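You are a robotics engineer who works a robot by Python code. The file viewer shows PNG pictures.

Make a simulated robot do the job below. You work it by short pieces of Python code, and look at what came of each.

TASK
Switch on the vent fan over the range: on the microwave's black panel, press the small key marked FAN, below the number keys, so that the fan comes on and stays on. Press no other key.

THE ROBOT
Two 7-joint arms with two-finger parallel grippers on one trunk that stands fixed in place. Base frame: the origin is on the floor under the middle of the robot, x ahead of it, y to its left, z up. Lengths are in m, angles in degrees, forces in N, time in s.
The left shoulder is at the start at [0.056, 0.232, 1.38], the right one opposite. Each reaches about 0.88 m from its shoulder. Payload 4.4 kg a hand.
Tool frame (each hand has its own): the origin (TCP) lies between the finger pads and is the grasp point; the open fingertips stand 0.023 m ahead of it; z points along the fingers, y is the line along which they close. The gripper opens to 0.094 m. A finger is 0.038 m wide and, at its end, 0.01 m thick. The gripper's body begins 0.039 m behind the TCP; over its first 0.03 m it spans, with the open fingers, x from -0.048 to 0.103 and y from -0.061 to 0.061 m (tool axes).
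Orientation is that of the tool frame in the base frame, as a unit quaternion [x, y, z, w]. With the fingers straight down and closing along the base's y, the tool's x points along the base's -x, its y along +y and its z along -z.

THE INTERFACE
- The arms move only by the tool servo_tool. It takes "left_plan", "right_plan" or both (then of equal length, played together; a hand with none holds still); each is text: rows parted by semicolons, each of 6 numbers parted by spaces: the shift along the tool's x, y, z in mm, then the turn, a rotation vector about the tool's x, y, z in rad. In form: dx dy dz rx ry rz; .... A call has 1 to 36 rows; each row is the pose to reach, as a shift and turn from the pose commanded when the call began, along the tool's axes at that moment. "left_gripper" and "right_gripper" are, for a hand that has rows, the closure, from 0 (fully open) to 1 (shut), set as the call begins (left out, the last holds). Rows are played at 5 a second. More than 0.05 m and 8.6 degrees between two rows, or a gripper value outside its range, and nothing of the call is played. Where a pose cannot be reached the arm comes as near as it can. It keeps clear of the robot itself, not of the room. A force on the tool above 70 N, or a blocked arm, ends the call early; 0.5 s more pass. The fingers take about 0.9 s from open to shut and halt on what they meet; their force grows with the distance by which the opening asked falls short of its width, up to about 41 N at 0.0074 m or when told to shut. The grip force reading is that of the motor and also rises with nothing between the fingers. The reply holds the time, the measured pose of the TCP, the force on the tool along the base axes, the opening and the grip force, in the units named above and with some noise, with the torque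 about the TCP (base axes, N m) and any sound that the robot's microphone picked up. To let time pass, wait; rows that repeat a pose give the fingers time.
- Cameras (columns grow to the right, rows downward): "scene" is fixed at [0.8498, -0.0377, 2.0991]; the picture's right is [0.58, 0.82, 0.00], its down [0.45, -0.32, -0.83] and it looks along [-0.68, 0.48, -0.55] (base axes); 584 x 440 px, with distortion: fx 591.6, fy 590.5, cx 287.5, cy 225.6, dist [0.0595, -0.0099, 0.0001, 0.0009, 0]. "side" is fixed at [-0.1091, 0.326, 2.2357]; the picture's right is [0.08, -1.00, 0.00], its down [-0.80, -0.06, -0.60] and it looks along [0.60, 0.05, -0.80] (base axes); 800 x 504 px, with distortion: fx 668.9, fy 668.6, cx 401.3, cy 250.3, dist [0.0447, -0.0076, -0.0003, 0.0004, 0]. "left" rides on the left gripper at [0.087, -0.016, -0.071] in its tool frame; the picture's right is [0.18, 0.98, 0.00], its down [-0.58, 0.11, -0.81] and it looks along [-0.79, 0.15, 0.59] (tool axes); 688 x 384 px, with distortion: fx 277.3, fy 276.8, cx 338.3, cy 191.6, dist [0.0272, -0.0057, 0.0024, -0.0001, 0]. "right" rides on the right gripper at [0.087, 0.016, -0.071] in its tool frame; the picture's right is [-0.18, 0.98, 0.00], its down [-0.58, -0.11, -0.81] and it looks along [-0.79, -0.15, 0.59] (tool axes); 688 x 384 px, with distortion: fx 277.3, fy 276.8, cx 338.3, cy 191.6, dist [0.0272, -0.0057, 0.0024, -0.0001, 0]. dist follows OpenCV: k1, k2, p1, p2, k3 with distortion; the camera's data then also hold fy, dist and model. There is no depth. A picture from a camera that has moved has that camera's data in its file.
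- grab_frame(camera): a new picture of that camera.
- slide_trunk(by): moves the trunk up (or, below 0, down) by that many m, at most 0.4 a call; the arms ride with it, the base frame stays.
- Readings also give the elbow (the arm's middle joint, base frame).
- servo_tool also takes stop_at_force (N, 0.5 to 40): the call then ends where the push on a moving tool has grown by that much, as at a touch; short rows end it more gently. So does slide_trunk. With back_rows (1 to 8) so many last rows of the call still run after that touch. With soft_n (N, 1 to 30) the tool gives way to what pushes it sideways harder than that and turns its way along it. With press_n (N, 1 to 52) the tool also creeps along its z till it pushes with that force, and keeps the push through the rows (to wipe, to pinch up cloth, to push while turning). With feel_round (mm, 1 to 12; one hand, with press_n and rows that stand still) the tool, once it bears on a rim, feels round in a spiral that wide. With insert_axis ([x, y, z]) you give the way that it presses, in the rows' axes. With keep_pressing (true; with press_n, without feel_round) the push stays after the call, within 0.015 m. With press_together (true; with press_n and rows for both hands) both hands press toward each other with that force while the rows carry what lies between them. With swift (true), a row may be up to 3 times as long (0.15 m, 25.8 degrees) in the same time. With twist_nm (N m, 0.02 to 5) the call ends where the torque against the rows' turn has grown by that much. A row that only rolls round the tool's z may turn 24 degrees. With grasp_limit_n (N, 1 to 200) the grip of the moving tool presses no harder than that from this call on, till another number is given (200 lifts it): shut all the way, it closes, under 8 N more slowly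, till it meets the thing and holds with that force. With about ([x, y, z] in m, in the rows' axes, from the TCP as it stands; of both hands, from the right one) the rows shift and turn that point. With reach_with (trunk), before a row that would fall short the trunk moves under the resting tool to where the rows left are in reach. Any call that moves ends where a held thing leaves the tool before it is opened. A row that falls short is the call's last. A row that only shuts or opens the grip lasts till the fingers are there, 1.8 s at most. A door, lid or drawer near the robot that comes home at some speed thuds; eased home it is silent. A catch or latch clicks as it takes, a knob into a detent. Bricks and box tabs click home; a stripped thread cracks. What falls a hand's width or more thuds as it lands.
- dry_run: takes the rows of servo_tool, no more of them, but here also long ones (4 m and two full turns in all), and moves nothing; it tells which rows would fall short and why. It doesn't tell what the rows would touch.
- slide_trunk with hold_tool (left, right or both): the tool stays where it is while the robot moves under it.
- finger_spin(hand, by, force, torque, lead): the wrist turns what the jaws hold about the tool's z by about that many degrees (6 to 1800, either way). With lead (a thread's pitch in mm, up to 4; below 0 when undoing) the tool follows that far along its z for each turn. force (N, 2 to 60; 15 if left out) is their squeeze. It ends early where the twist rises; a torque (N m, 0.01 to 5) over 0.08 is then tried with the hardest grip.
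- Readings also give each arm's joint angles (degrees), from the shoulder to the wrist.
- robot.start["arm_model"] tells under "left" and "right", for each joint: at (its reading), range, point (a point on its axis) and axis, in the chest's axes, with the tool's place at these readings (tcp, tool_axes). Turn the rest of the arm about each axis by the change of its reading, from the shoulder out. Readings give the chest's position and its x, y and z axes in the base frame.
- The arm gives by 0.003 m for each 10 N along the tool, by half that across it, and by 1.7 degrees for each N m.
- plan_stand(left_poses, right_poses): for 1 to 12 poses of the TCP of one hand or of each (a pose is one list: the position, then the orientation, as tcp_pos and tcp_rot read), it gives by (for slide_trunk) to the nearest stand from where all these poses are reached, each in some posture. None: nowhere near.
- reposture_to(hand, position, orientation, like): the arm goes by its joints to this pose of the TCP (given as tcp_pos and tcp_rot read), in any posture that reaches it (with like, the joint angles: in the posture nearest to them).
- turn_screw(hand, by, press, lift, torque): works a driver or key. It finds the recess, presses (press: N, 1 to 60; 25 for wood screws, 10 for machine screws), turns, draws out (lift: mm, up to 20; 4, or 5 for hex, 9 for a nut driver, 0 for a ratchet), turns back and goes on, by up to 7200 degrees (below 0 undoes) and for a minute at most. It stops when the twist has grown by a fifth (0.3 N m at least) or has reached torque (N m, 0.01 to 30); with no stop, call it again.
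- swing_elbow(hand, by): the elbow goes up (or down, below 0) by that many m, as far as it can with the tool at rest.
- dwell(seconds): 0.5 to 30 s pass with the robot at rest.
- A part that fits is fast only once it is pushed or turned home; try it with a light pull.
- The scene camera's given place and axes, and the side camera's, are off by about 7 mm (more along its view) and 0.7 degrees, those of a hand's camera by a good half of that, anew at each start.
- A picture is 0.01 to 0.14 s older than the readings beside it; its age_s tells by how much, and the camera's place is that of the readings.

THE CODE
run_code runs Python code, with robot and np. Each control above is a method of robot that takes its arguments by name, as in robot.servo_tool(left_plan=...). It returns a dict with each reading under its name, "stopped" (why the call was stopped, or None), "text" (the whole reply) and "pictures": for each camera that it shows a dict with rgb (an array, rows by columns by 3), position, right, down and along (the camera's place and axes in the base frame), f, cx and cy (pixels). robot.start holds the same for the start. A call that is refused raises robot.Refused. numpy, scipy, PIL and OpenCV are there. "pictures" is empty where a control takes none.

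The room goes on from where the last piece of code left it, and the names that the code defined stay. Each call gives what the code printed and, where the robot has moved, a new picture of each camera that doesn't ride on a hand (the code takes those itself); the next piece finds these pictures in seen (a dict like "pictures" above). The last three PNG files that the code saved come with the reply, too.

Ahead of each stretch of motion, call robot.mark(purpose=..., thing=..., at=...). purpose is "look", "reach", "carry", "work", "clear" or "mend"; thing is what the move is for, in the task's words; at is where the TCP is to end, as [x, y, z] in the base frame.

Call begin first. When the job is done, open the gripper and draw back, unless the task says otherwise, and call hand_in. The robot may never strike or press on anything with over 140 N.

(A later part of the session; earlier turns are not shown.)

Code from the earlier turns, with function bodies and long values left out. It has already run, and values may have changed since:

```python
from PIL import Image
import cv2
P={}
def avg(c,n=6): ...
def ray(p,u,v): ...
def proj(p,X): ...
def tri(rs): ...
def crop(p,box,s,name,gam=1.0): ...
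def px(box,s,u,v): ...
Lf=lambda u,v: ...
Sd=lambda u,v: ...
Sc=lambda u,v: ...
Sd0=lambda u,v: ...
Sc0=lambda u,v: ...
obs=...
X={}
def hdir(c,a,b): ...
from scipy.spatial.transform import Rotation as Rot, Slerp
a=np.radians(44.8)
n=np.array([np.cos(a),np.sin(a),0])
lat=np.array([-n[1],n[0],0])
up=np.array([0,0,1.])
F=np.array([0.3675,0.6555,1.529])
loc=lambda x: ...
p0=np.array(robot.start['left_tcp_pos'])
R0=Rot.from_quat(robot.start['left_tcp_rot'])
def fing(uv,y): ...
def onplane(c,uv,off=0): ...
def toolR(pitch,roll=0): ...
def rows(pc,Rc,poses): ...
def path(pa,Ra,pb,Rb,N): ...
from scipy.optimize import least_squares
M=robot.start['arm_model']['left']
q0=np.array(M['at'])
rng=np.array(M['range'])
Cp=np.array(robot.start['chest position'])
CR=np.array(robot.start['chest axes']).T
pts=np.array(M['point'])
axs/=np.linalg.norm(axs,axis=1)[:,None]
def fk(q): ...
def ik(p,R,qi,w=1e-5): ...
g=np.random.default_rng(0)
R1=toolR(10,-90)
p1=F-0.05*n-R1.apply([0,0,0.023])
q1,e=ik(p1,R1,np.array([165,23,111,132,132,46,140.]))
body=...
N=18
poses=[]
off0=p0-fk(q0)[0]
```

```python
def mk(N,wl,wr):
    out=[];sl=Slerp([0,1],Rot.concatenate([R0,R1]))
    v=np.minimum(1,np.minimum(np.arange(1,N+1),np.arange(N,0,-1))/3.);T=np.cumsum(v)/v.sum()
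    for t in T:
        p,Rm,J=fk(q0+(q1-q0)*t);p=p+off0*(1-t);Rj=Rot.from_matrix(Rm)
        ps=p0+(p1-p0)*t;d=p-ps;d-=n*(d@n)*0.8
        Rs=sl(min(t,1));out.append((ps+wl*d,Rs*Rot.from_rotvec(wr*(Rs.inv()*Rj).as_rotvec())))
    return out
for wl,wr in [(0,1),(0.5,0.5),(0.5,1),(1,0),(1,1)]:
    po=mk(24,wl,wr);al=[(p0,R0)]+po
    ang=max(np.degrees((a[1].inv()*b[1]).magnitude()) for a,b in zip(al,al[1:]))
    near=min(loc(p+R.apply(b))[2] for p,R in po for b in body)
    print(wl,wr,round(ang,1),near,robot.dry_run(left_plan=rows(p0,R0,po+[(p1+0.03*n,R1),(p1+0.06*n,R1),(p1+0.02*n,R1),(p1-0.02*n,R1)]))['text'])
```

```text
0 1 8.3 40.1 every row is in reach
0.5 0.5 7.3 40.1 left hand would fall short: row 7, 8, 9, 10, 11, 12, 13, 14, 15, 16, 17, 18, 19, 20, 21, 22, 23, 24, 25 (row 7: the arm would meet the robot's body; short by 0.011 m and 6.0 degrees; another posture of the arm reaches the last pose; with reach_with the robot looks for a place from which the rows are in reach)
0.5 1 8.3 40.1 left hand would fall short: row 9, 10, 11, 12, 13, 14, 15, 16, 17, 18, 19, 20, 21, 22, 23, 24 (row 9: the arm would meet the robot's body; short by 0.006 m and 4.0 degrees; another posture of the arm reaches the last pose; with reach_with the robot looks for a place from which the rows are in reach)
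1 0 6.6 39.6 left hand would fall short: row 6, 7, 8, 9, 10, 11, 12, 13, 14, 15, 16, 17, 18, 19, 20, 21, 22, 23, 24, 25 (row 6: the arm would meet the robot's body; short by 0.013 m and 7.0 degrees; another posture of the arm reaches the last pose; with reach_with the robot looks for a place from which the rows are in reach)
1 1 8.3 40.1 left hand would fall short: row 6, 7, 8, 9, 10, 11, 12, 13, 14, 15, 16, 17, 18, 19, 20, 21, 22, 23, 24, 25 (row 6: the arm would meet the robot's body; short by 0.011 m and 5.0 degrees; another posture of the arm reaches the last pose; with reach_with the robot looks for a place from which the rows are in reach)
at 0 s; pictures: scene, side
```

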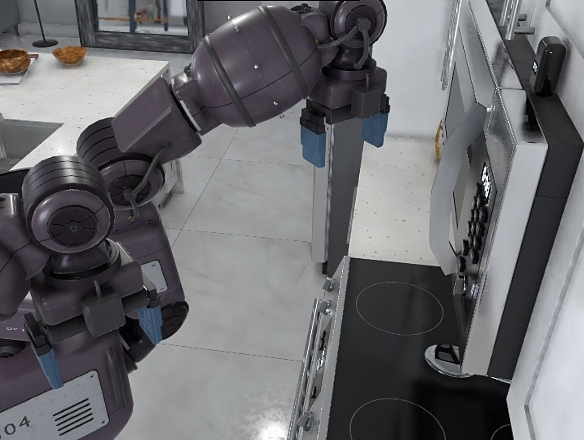

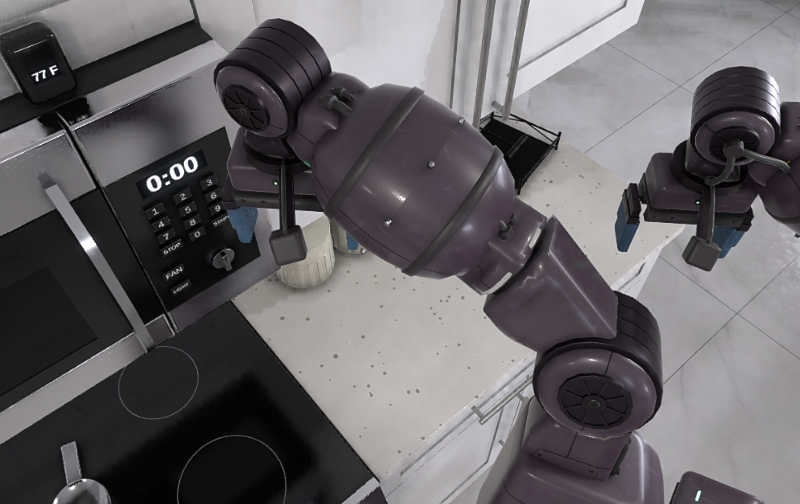

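```python
po=mk(24,0,1)
robot.mark(purpose='reach',thing='FAN key',at=p1.round(4).tolist())
r=robot.servo_tool(left_plan=rows(p0,R0,po),left_gripper=1)
print(r['text']);print(p1,R1.as_quat())
P0=dict(P);P1={c:avg(c) for c in ['left','side','scene']}
crop(P1['left'],(0,0,688,384),2,'a.png',0.8)
print(proj(P1['left'],F))
crop(P1['left'],(230,0,450,200),5,'b.png',0.7)
```

```text
t: 5.3
left_tcp_pos: [0.3144, 0.6047, 1.5333]
left_tcp_rot: [0.708, -0.295, 0.248, -0.592]
left_wrist_force: [-0.2, 0.4, 0.2]
left_ft_torque: [0.01, 0.0, 0.0]
left_opening: 0.0
left_grasp_force: 25.1
left_joint angles: [146.8, 17.9, 101.9, 132.7, 131.4, 59.9, 157.2]
left_elbow: [0.2715, 0.1743, 1.6855]
right_tcp_pos: [0.3825, 0.0648, 1.6605]
right_tcp_rot: [0.0, 1.0, 0.001, 0.001]
right_wrist_force: [-0.8, -0.3, 0.0]
right_ft_torque: [0.0, 0.01, -0.04]
right_opening: 0.0939
right_grasp_force: 0.2
right_joint angles: [139.1, 35.7, -74.1, 70.7, -41.5, 111.8, -102.4]
right_elbow: [0.296, -0.2376, 1.6726]
left joints allow a turn about the tool's z of: [360.0, -40.0]
trunk travel left (down, up): [-0.347, 0.041]
chest position: [0.0296, -0.001, 1.3394]
chest axes: [[1.0, 0.0, 0.001], [0.0, 1.0, 0.0001], [-0.001, -0.0001, 1.0]]
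[0.31594928 0.60430792 1.53299391] [-0.70722006  0.2943873  -0.24702027  0.59342809]
[326.19904369  72.90988411]
at 5 s; pictures: scene, side, a.png, b.png
```

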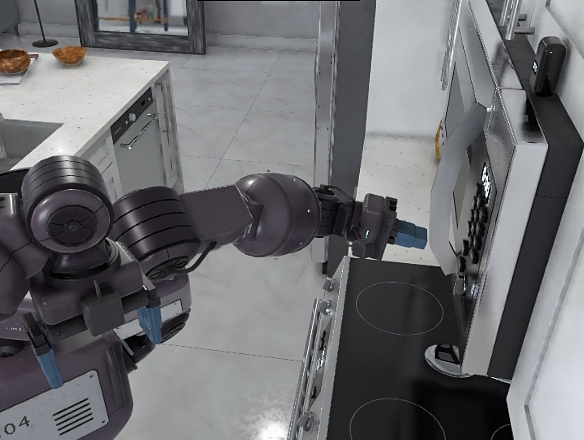

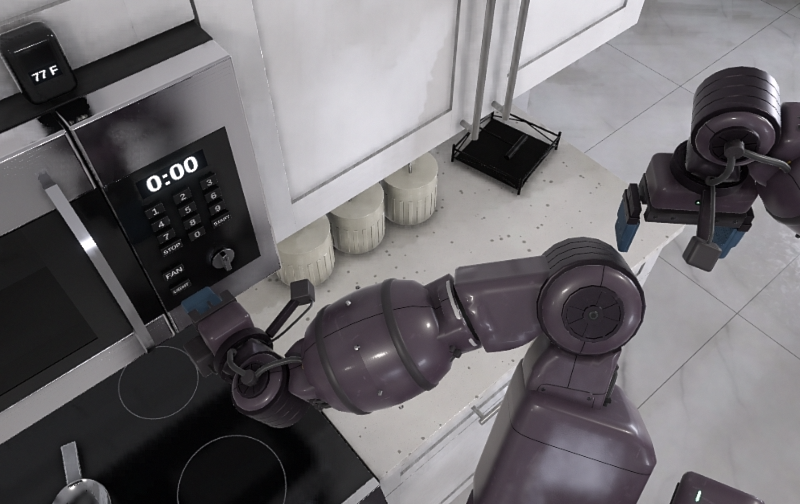

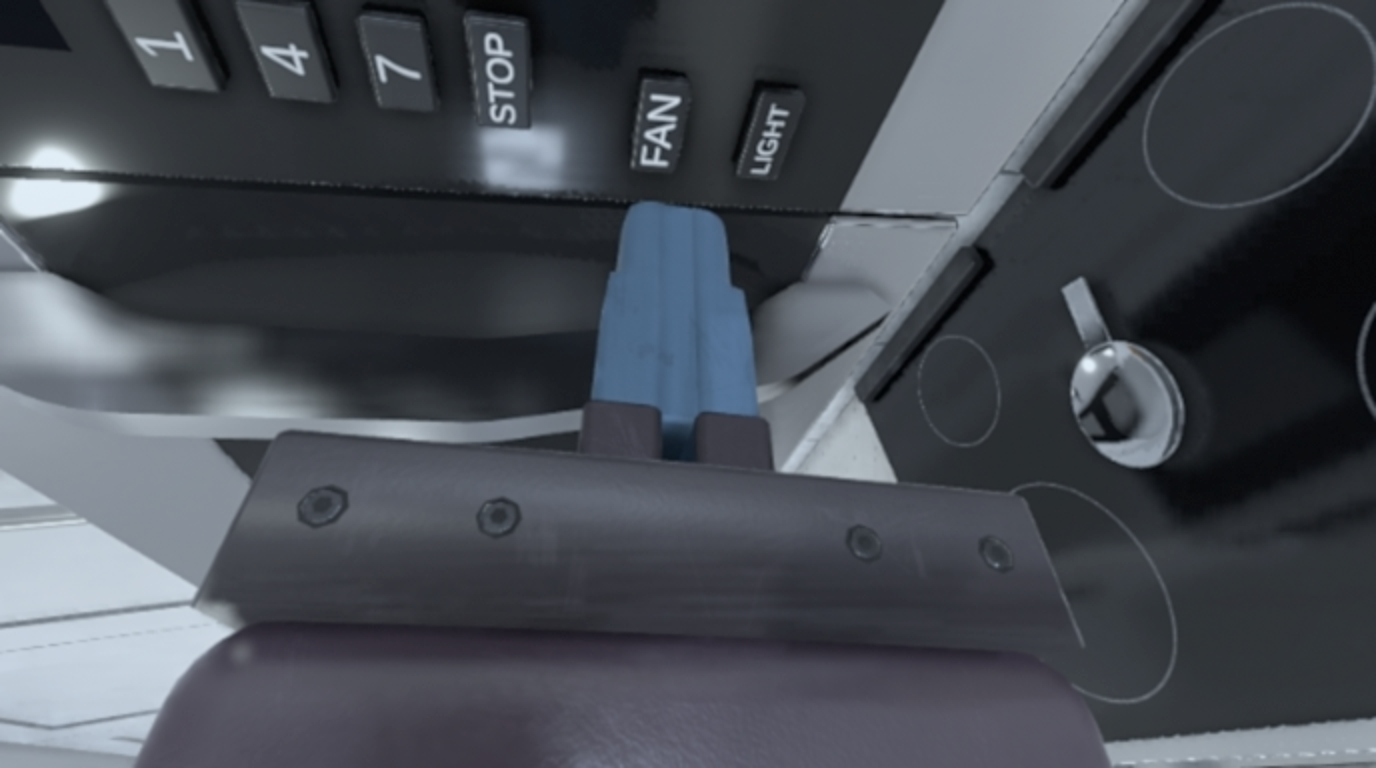

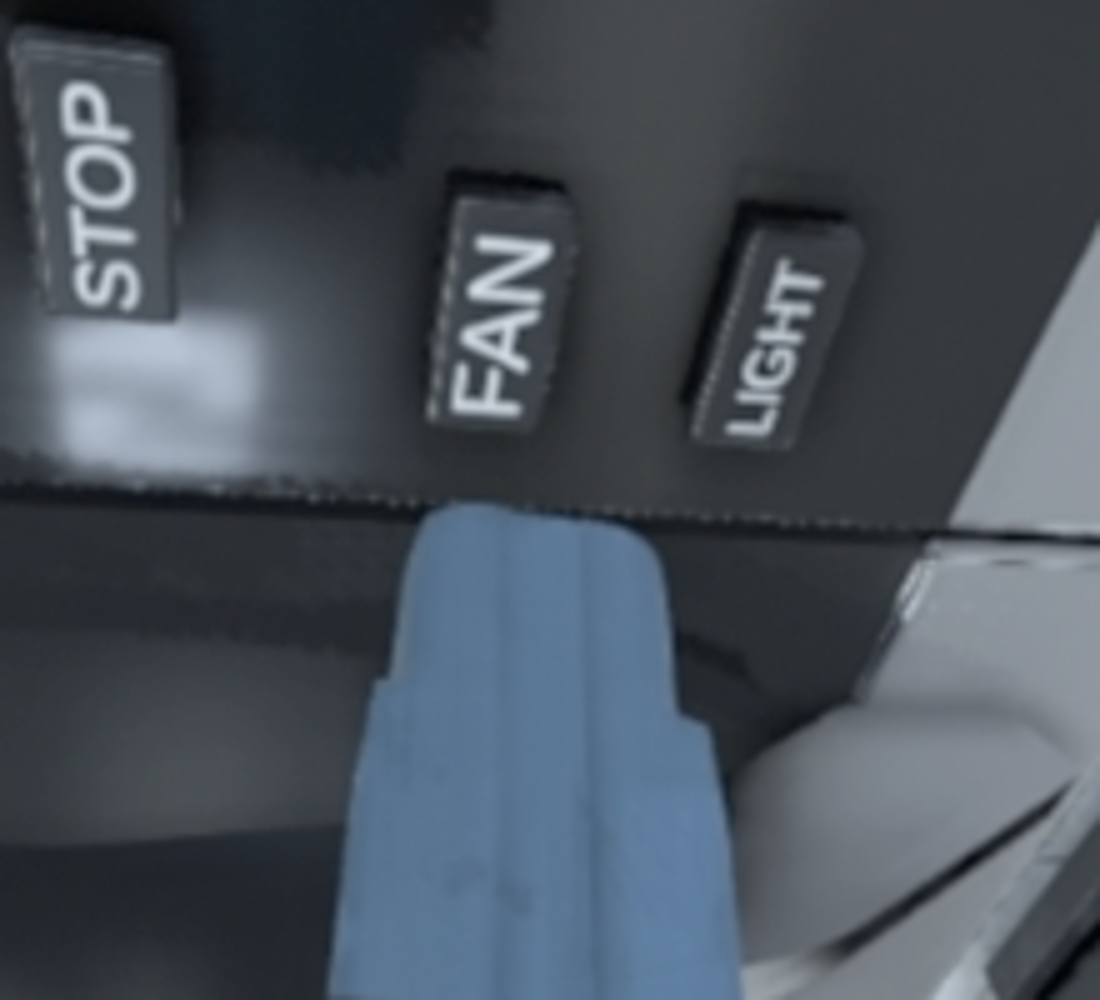

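```python
L1=lambda u,v: px((230,0),5,u,v)
L2=lambda u,v: px((0,0),2,u,v)
o1={'FAN':L1(502,325),'LIGHT':L1(775,348),'STOP':L1(103,198),'7':L2(398,68),'4':L2(287,58),'1':L2(165,48)}
for k,uv in o1.items():
    x,e=tri([ray(P0['left'],*obs[k]['left']),ray(P1['left'],*uv)])
    x2,e2=tri([ray(P0[c],*u) for c,u in obs[k].items()]+[ray(P1['left'],*uv)])
    print(k,loc(x),e,loc(x2),e2)
pm=np.array(r['left_tcp_pos']);Rm=Rot.from_quat(r['left_tcp_rot'])
print('tip',loc(pm+Rm.apply([0,0,.023])))
from PIL import ImageDraw
for c,box,s,nm in [('left',(230,0,450,200),5,'a.png'),('side',(150,240,260,350),8,'b.png'),('scene',(380,200,500,290),8,'c.png')]:
    crop(P1[c],box,s,nm,0.7);im=Image.open(nm);d=ImageDraw.Draw(im)
    for X_,col in [(pm+Rm.apply([x,y,.023]),'red') for x in(-.019,.019) for y in(-.01,0,.01)]+[(F,'lime')]:
        u,v=(proj(P1[c],X_)+.5-np.array(box[:2]))*s;d.ellipse([u-4,v-4,u+4,v+4],fill=col)
    im.save(nm)
```

```text
FAN [-2.1 -2.6 -3.5] [0.8, 0.8] [ 0.3 -1.8 -1.6] [2.0, 4.4, 2.4, 3.8]
LIGHT [ -2.4 -34.9  -2.4] [1.1, 1.1] [  0.2 -34.3  -0.7] [2.0, 4.8, 2.2, 4.1]
STOP [-11.3  39.   -4.7] [0.3, 0.3] [-9.4 40.5 -2.1] [2.0, 3.4, 3.1, 3.6]
7 [-11.4  62.   -5.4] [0.0, 0.0] [-9.7 61.1 -5.4] [1.7, 3.5, 1.8]
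4 [-11.1  84.8  -5.7] [0.3, 0.3] [-9.7 84.1 -5.6] [1.8, 3.0, 1.2]
1 [-10.6 107.8  -6.2] [0.8, 0.8] [ -9.5 107.1  -5.9] [2.0, 2.6, 0.6]
tip [ 1.3  0.2 50.8]
at 5 s; pictures: a.png, b.png, c.png
```

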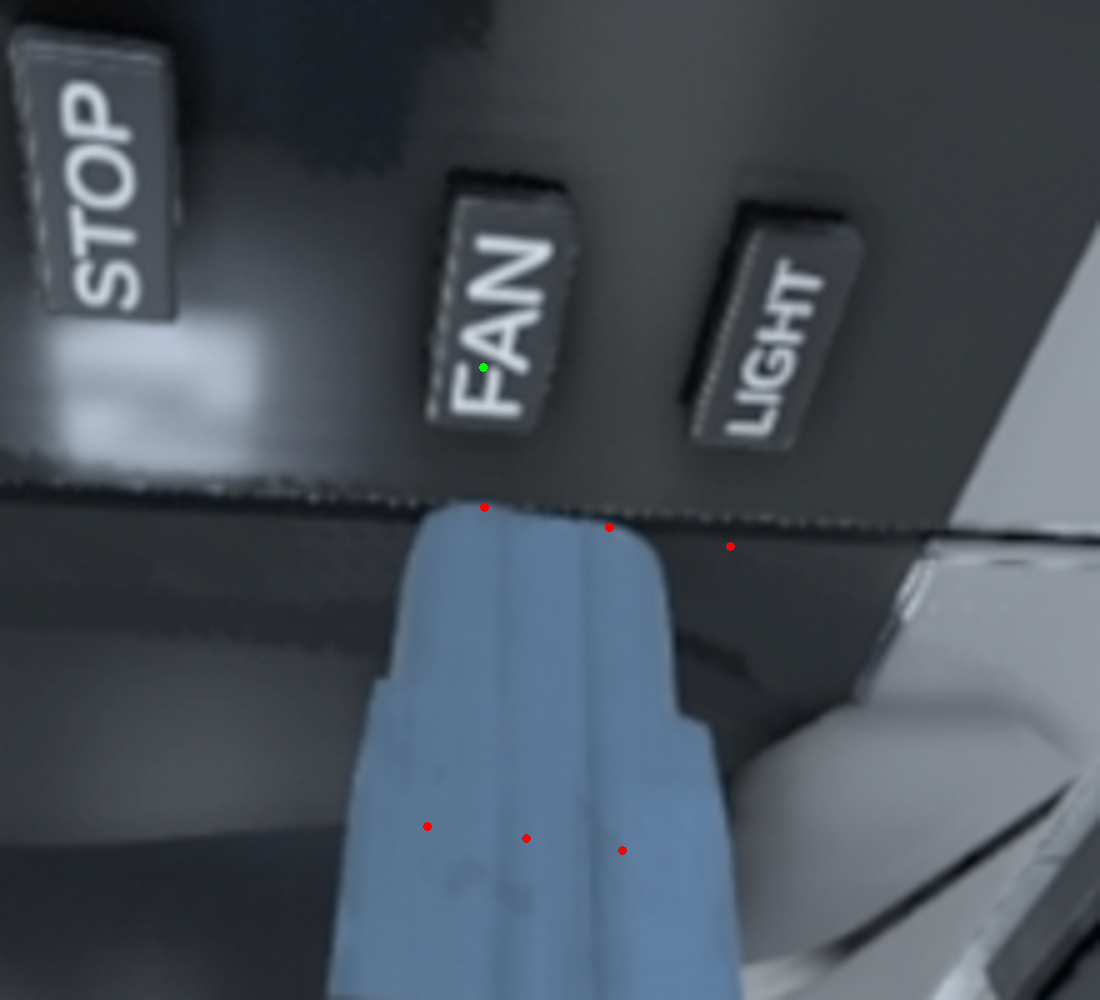

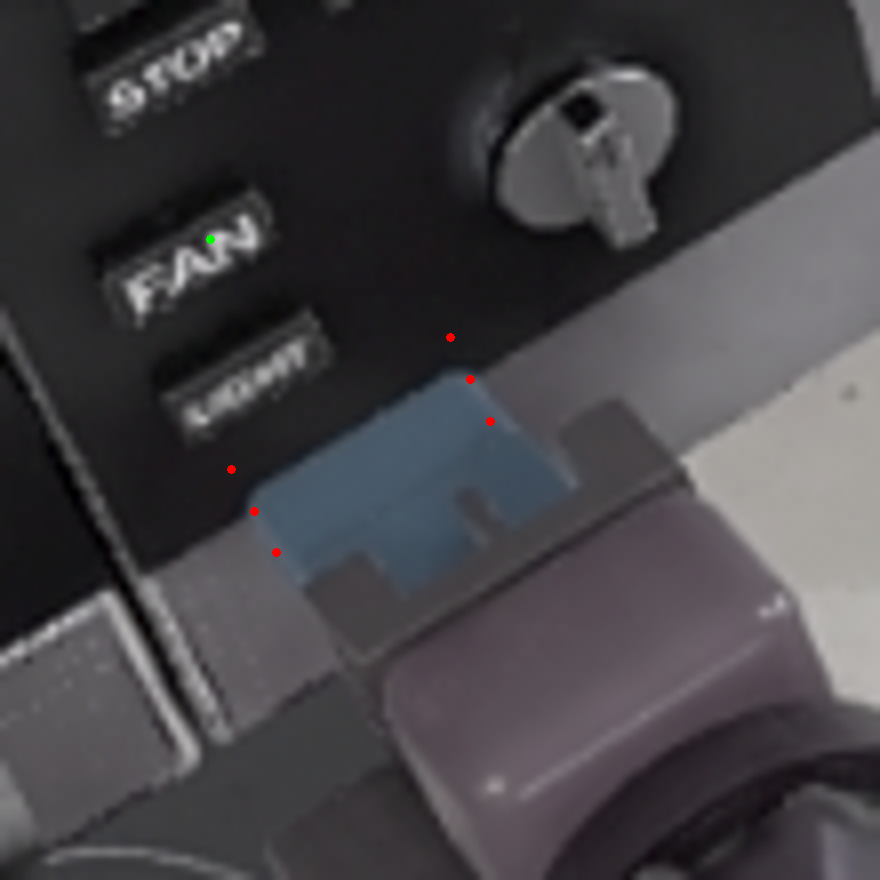

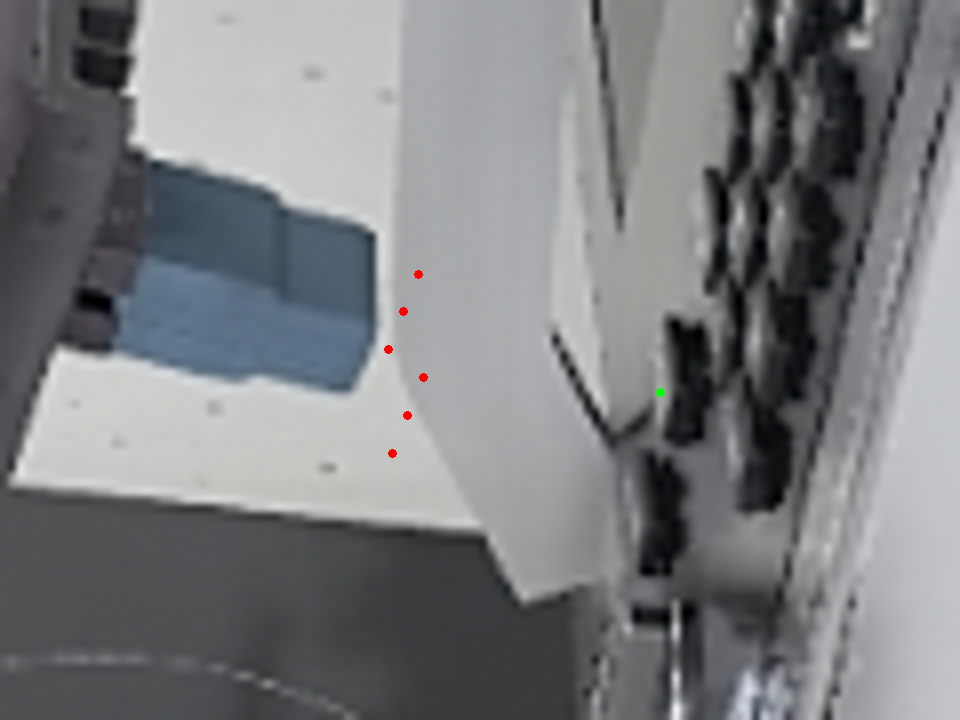

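```python
def adj(p,e):
    R=np.array([p['right'],p['down'],p['along']]);q=dict(p);q['position']=p['position']+R.T@e[:3]
    R2=Rot.from_rotvec(e[3:]).as_matrix()@R;q['right'],q['down'],q['along']=R2;return q
S1=lambda u,v: px((150,240),8,u,v);C1=lambda u,v: px((380,200),8,u,v)
known=[(0,'left',p0+R0.apply(t),uv) for t,uv in [((.0185,.047,.023),Lf(340,503)),((-.0185,.047,.023),Lf(163,770)),((.0185,-.047,.023),L2(430,167)),((-.0185,-.047,.023),L2(456,300))]]
known+=[(1,c,pm+Rm.apply(t),uv) for c,t,uv in [('left',(.0185,0,.023),L1(545,515)),('scene',(-.018,-.009,.023),C1(376,234)),('scene',(.018,-.009,.023),C1(378,325)),('scene',(.018,.009,.023),C1(352,393)),('side',(-.019,-.009,.023),S1(243,497)),('side',(.019,-.009,.023),S1(460,366))]]
names=list(obs);cams=['left','side','scene']
def res(v):
    E={c:v[6*i:6*i+6] for i,c in enumerate(cams)};Q=[{c:adj(PP[c],E[c]) for c in cams} for PP in (P0,P1)];XX=dict(zip(names,v[18:].reshape(-1,3)));o=[]
    for c in cams:
        k=0.6 if c=='left' else 1;o+=list(E[c][:3]/(0.006*k))+list(E[c][3:]/np.radians(0.6*k))
    for i,c,x,uv in known:o+=list((proj(Q[i][c],x)-uv)/(2 if c=='left' else 1))
    for k in names:
        for c,uv in obs[k].items():o+=list((proj(Q[0][c],XX[k])-uv)/0.7)
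        if k in o1:o+=list((proj(Q[1]['left'],XX[k])-o1[k])/1)
    return np.array(o)
sol=least_squares(res,np.r_[np.zeros(18),np.ravel([X[k] for k in names])],x_scale=0.01)
print(sol.cost,len(sol.fun),sol.x[:18].reshape(3,6).round(4))
XX=dict(zip(names,sol.x[18:].reshape(-1,3)))
for k in names:print(k,loc(XX[k]))
print(XX['FAN'])
```

```text
18.431976633991958 112 [[ 0.0033  0.0018 -0.0006 -0.0032  0.0007 -0.0006]
 [-0.0006  0.0001 -0.002  -0.0051  0.0003 -0.0011]
 [ 0.0018  0.0027 -0.0009  0.0086 -0.0061  0.0101]]
FAN [  1.8  -7.7 -10.5]
LIGHT [  1.9 -42.1 -10.3]
STOP [ -8.4  36.3 -10.2]
7 [ -8.4  60.5 -10.2]
4 [-8.3 84.  -9.8]
1 [ -7.9 107.5  -9.7]
START [-79.9  35.1 -11.2]
3 [-80.8 107.5 -10.1]
pBR [-115.5  -63.7   -2.8]
pBL [ 29.6 -72.3  -9. ]
pTL [ 28.2 171.5 -14.3]
pTR [-120.9  171.   -14.9]
dTL [ -2.9 156.5 -14.3]
dBL [ -2.5 129.1 -14.9]
[0.37367658 0.6641363  1.5212631 ]
at 5 s; pictures: none, as the robot has not moved
```

```python
K=XX['FAN'].copy()
pk=K-0.002*up-R1.apply([0,0,0.023])   # TCP at touch
p2=pk-0.013*n
robot.mark(purpose='reach',thing='FAN key',at=p2.round(4).tolist())
r=robot.servo_tool(left_plan=rows(p1,R1,path(p1,R1,p2,R1,5)))
print(r['text']);print(p2)
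P2={c:avg(c) for c in cams}
E={c:sol.x[6*i:6*i+6] for i,c in enumerate(cams)}
pm2=np.array(r['left_tcp_pos']);Rm2=Rot.from_quat(r['left_tcp_rot'])
for c,box,s,nm in [('left',(230,0,450,200),5,'a.png'),('side',(130,220,240,330),8,'b.png'),('scene',(380,200,500,290),8,'c.png')]:
    crop(P2[c],box,s,nm,0.7);im=Image.open(nm);d=ImageDraw.Draw(im)
    for X_,col in [(pm2+0.013*n+Rm2.apply([x,y,.023]),'red') for x in(-.019,.019) for y in(-.01,0,.01)]+[(K,'lime')]:
        u,v=(proj(adj(P2[c],E[c]),X_)+.5-np.array(box[:2]))*s;d.ellipse([u-4,v-4,u+4,v+4],fill=col)
    im.save(nm)
```

```text
t: 6.8
left_tcp_pos: [0.3488, 0.6371, 1.5229]
left_tcp_rot: [0.707, -0.296, 0.248, -0.592]
left_wrist_force: [0.1, -0.3, 0.6]
left_ft_torque: [0.01, -0.01, 0.01]
left_opening: 0.0
left_grasp_force: 24.0
left_joint angles: [142.4, 21.9, 105.5, 126.5, 135.8, 58.7, 157.7]
left_elbow: [0.2964, 0.2059, 1.6717]
right_tcp_pos: [0.3826, 0.0646, 1.6605]
right_tcp_rot: [0.0, 1.0, 0.001, 0.001]
right_wrist_force: [-0.5, 0.0, -0.2]
right_ft_torque: [0.02, 0.0, 0.01]
right_opening: 0.0939
right_grasp_force: 0.0
right_joint angles: [139.1, 35.7, -74.1, 70.7, -41.5, 111.8, -102.4]
right_elbow: [0.296, -0.2376, 1.6726]
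left joints allow a turn about the tool's z of: [360.0, -50.0]
trunk travel left (down, up): [-0.347, 0.041]
chest position: [0.0297, -0.0011, 1.3394]
chest axes: [[1.0, 0.0, 0.0009], [0.0, 1.0, 0.0002], [-0.0009, -0.0002, 1.0]]
[0.34837997 0.63901568 1.52325701]
at 7 s; pictures: scene, side, a.png, b.png, c.png
```

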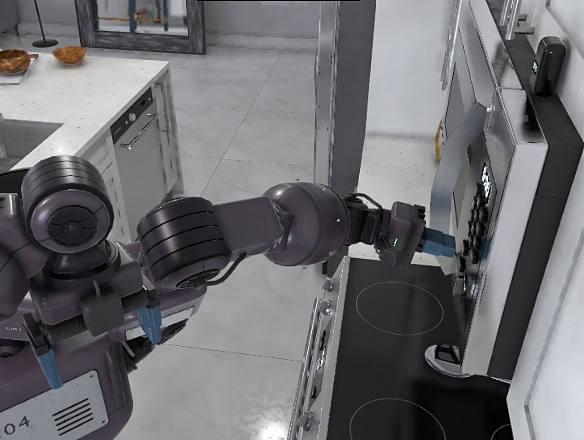

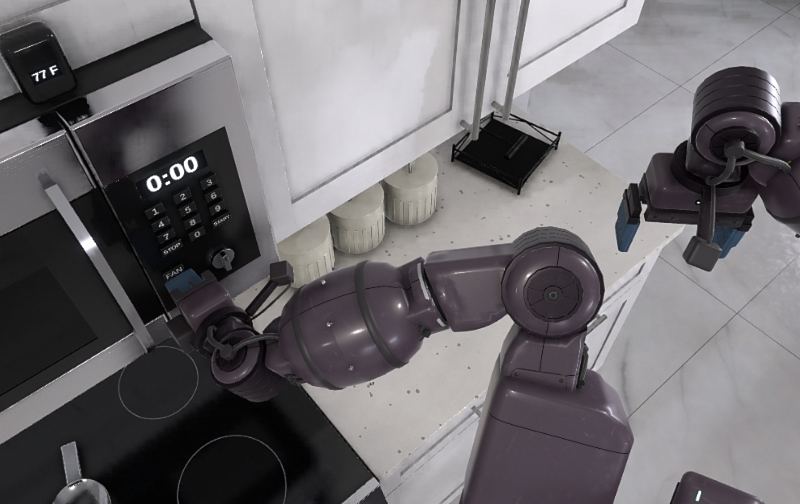

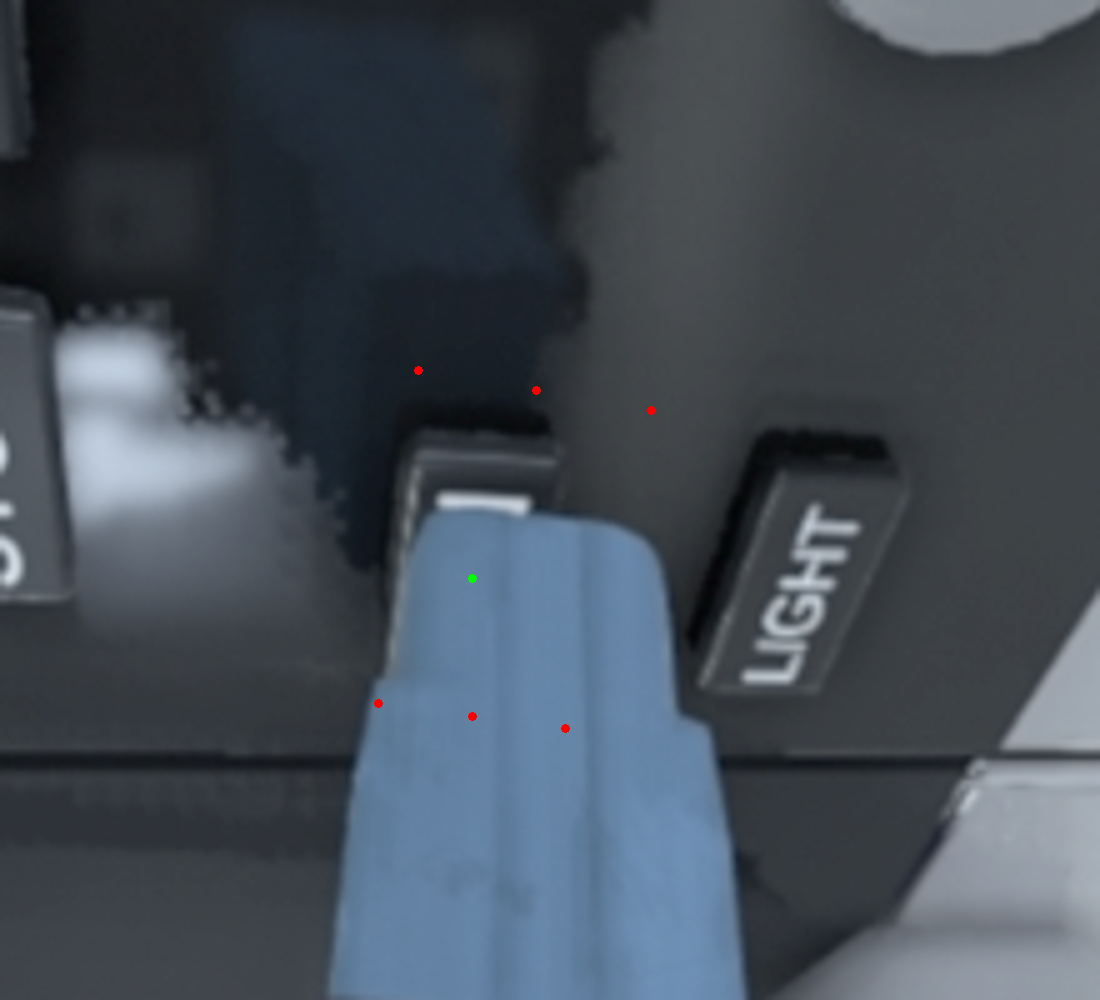

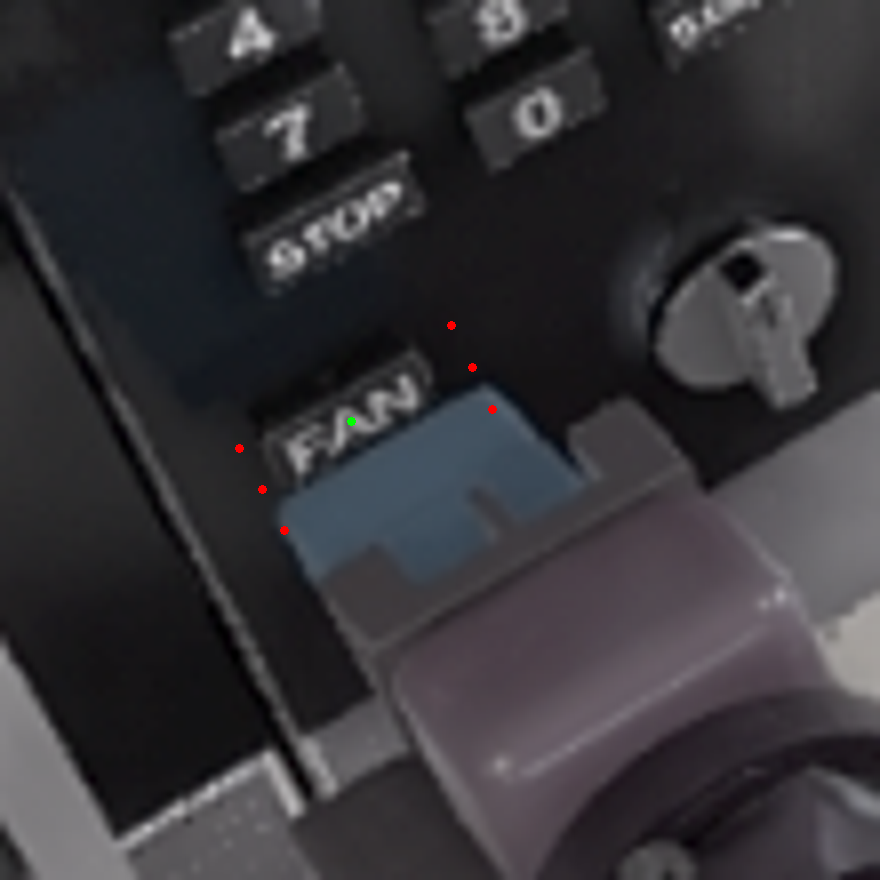

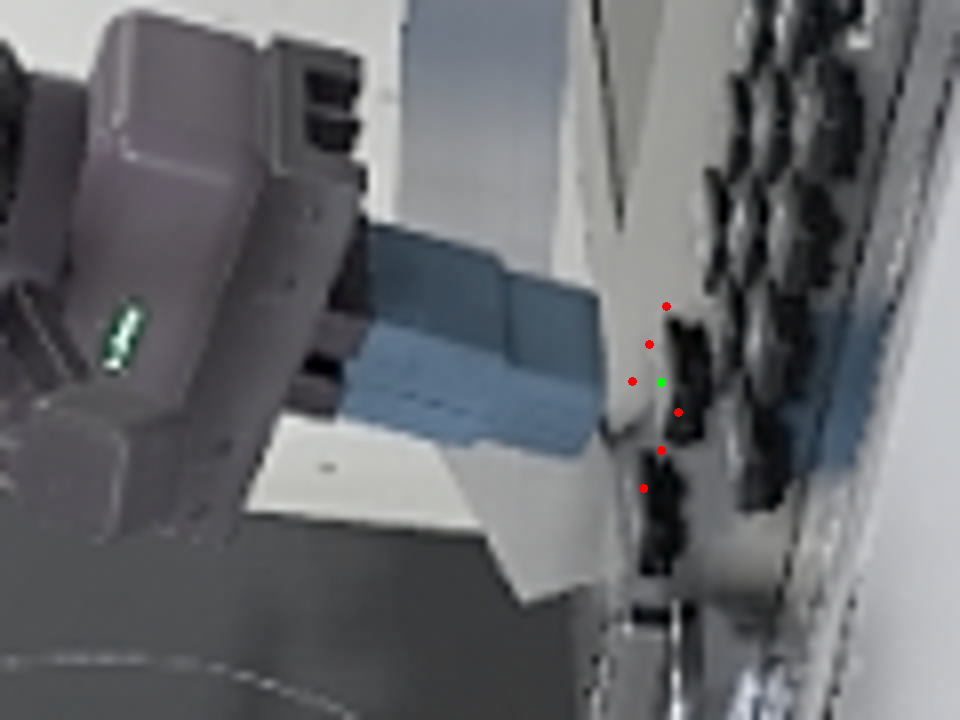

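```python
D=[3,6,8.5,10.5]+list(np.arange(12,24.1,1.5))+[-1,-15]
robot.mark(purpose='work',thing='FAN key',at=(pk+0.003*n).round(4).tolist())
r=robot.servo_tool(left_plan=rows(p2,R1,[(p2+d/1000*n,R1) for d in D]),stop_at_force=6,back_rows=2)
print(r['stopped']);print(r['text'])
print(loc(np.array(r['left_tcp_pos'])+R1.apply([0,0,.023])))
P3={c:avg(c) for c in cams}
crop(P3['left'],(0,0,688,384),2,'a.png',0.8)
crop(P3['side'],(100,120,300,340),5,'b.png',0.8)
```

```text
None
t: 10.3
left_tcp_pos: [0.3319, 0.6225, 1.5225]
left_tcp_rot: [0.707, -0.297, 0.247, -0.592]
left_wrist_force: [0.2, -0.1, 0.9]
left_ft_torque: [-0.01, -0.03, 0.01]
left_opening: 0.0
left_grasp_force: 24.4
left_joint angles: [147.2, 21.1, 105.7, 129.9, 134.7, 57.4, 154.0]
left_elbow: [0.2665, 0.1972, 1.69]
right_tcp_pos: [0.384, 0.0649, 1.6607]
right_tcp_rot: [0.0, 1.0, 0.001, 0.0]
right_wrist_force: [-0.6, 0.3, -0.6]
right_ft_torque: [-0.03, 0.04, 0.0]
right_opening: 0.0939
right_grasp_force: 0.0
right_joint angles: [139.1, 35.7, -74.1, 70.7, -41.5, 111.9, -102.4]
right_elbow: [0.2979, -0.2367, 1.6715]
left joints allow a turn about the tool's z of: [360.0, -40.0]
a touch in row 11; it went on from row 14
trunk travel left (down, up): [-0.347, 0.041]
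chest position: [0.0303, -0.0003, 1.3392]
chest axes: [[1.0, 0.0, 0.0004], [0.0, 1.0, -0.0004], [-0.0004, 0.0004, 1.0]]
heard: click
[  1.7 -10.5  25.9]
at 15 s; pictures: scene, side, a.png, b.png
```

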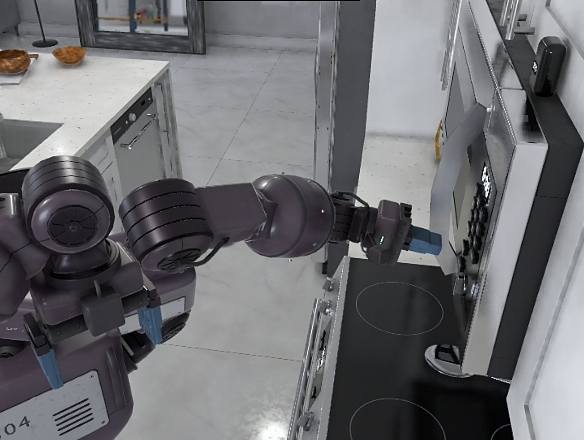

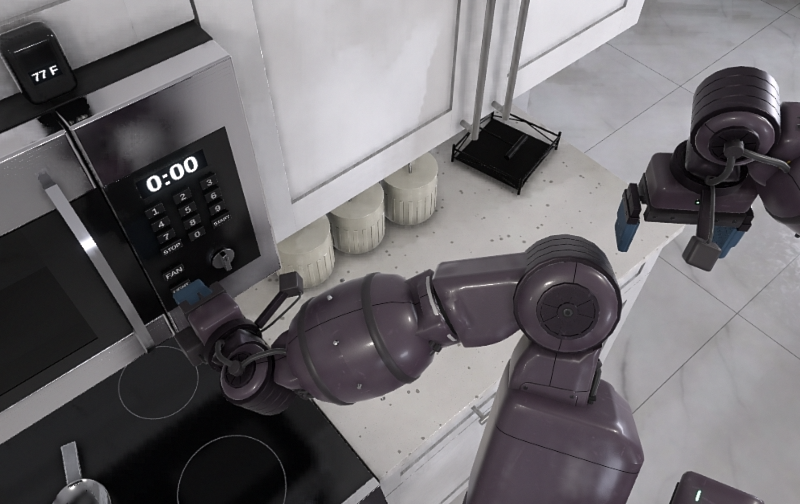

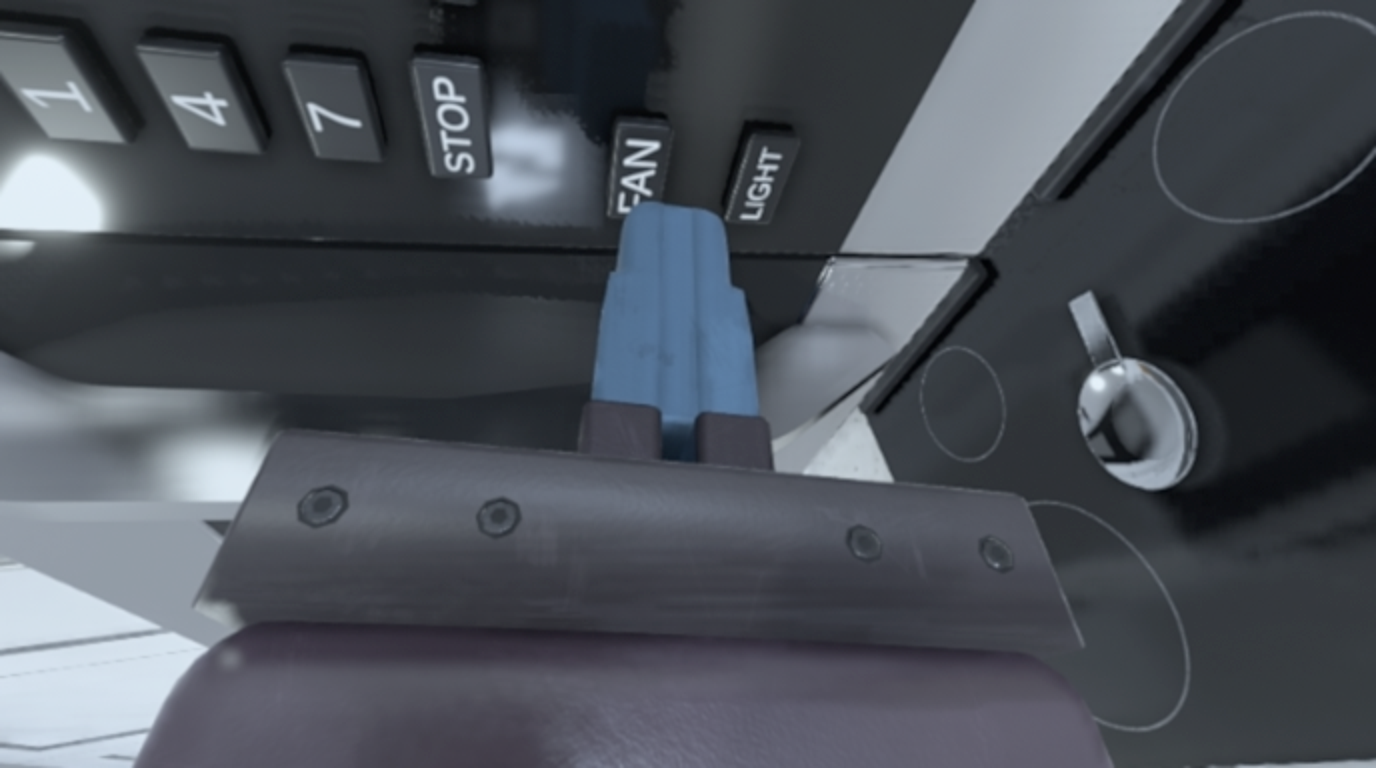

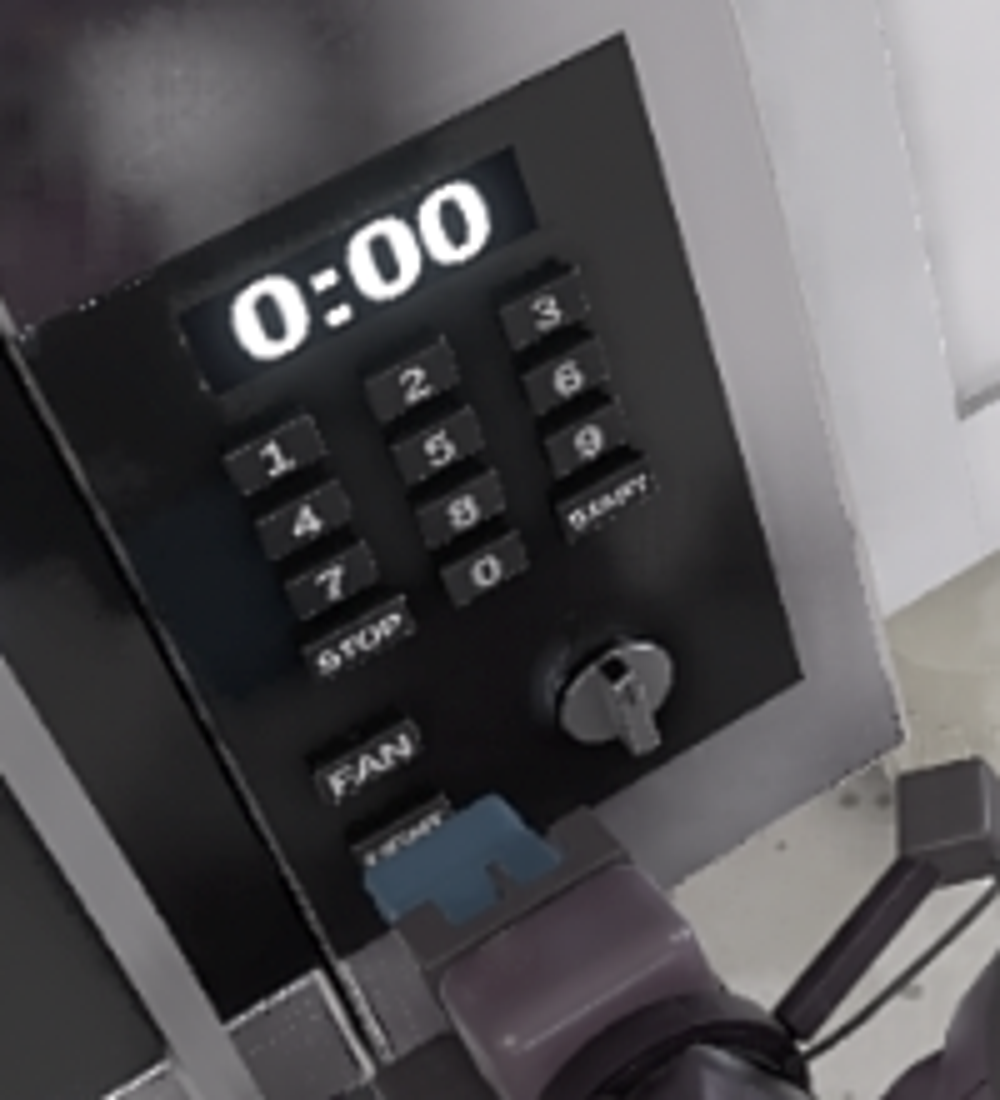

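```python
print(robot.grab_frame(camera='side')['text'])
Image.fromarray(np.vstack([P0['side']['rgb'],P3['side']['rgb']])).save('a.png')
Image.fromarray(np.hstack([P0['scene']['rgb'][:,380:],P3['scene']['rgb'][:,380:]])).resize((1020,1100),Image.BICUBIC).save('b.png')
p3=np.array(r['left_tcp_pos'])
for back,u,pit in [(0.07,0.02,25),(0.09,0.05,35),(0.06,0.0,10)]:
    p4=p3-back*n+u*up;R4=toolR(pit,-90)
    print(back,u,pit,robot.dry_run(left_plan=rows(p3,R1,path(p3,R1,p4,R4,7)))['text'])
```

```text
taken
0.07 0.02 25 left hand would fall short: row 5, 6, 7 (row 5: the arm would meet the robot's body; short by 0.006 m and 1.0 degrees; another posture of the arm reaches the last pose; with reach_with the robot looks for a place from which the rows are in reach)
0.09 0.05 35 left hand would fall short: row 4, 5, 6, 7 (row 4: the arm would meet the robot's body; short by 0.018 m and 4.0 degrees; another posture of the arm reaches the last pose; with reach_with the robot looks for a place from which the rows are in reach)
0.06 0.0 10 every row is in reach
at 19 s; pictures: scene, side, a.png, b.png
```

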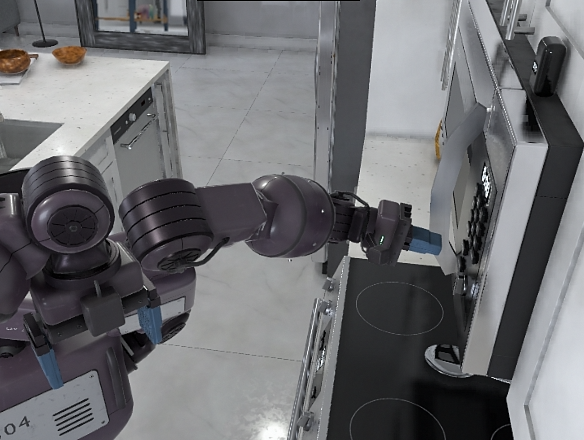

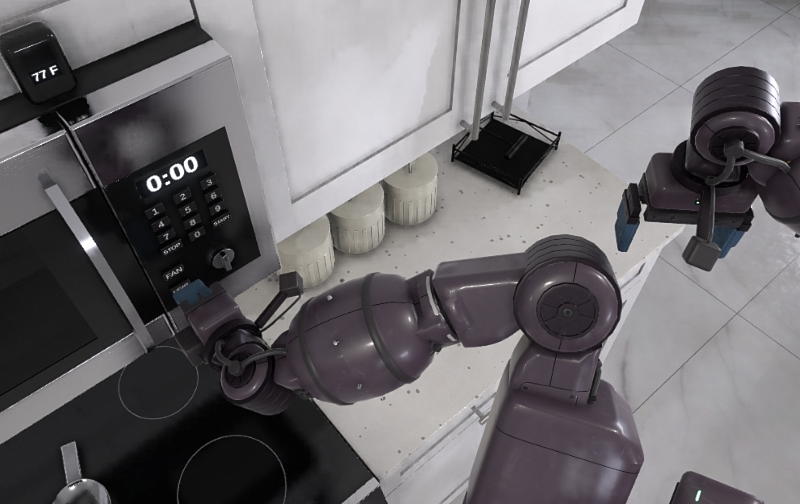

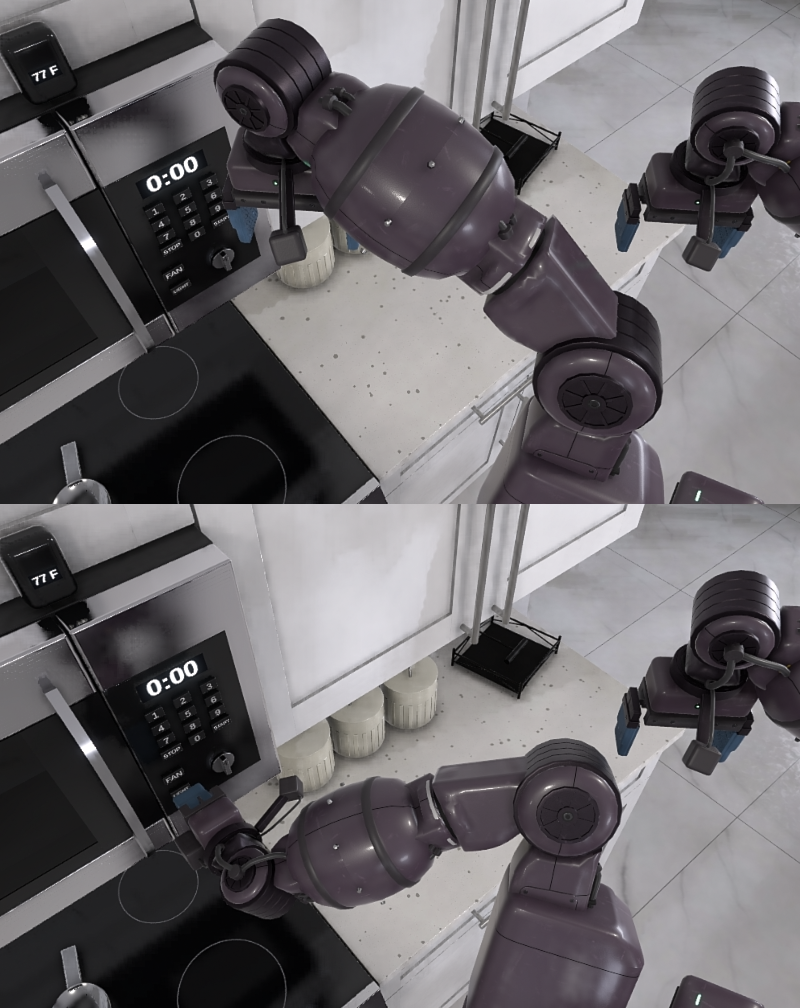

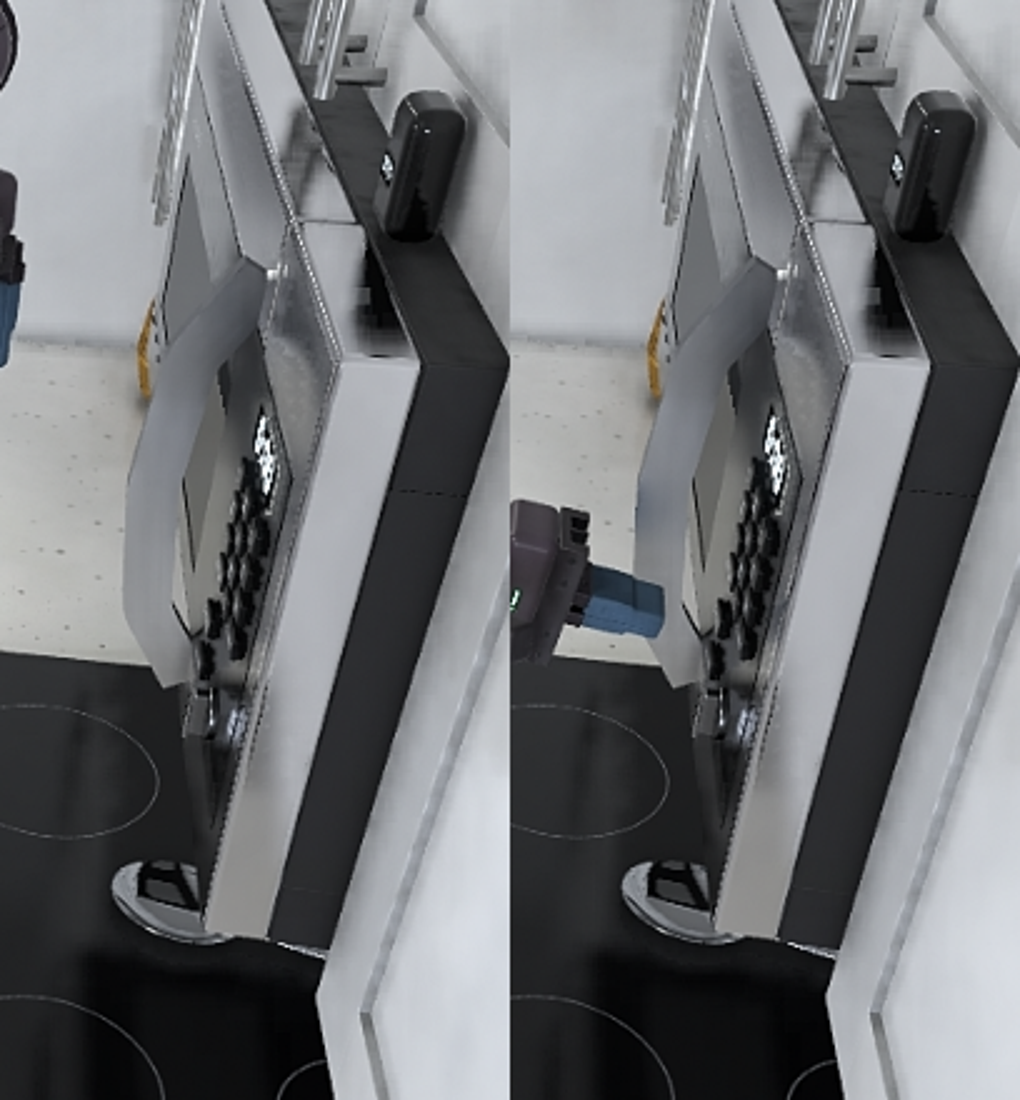

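```python
r2=robot.dwell(seconds=0.5);print(r2['text'])
for back in [0.07,0.08]:
    print(back,robot.dry_run(left_plan=rows(p3,R1,path(p3,R1,p3-back*n,R1,6)))['text'])
```

```text
t: 21.3
left_tcp_pos: [0.3316, 0.6222, 1.5228]
left_tcp_rot: [0.707, -0.296, 0.248, -0.592]
left_wrist_force: [-0.2, 0.0, 0.3]
left_mean force: [-0.03, 0.3, 0.07]
left_ft_torque: [-0.03, 0.02, -0.02]
left_opening: 0.0
left_grasp_force: 24.2
left_joint angles: [147.2, 21.2, 105.8, 129.8, 134.7, 57.4, 154.0]
left_elbow: [0.2665, 0.1972, 1.69]
right_tcp_pos: [0.3831, 0.0639, 1.6606]
right_tcp_rot: [0.0, 1.0, 0.001, 0.0]
right_wrist_force: [0.1, 0.4, 0.4]
right_mean force: [0.05, 0.3, 0.08]
right_ft_torque: [-0.04, -0.03, 0.01]
right_opening: 0.0939
right_grasp_force: 0.0
right_joint angles: [139.1, 35.7, -74.1, 70.7, -41.5, 111.9, -102.4]
right_elbow: [0.2979, -0.2367, 1.6715]
trunk travel left (down, up): [-0.347, 0.041]
chest position: [0.0299, -0.0008, 1.3392]
chest axes: [[1.0, 0.0, 0.0007], [0.0, 1.0, 0.0], [-0.0007, 0.0, 1.0]]
0.07 every row is in reach
0.08 every row is in reach
at 22 s; pictures: scene, side
```

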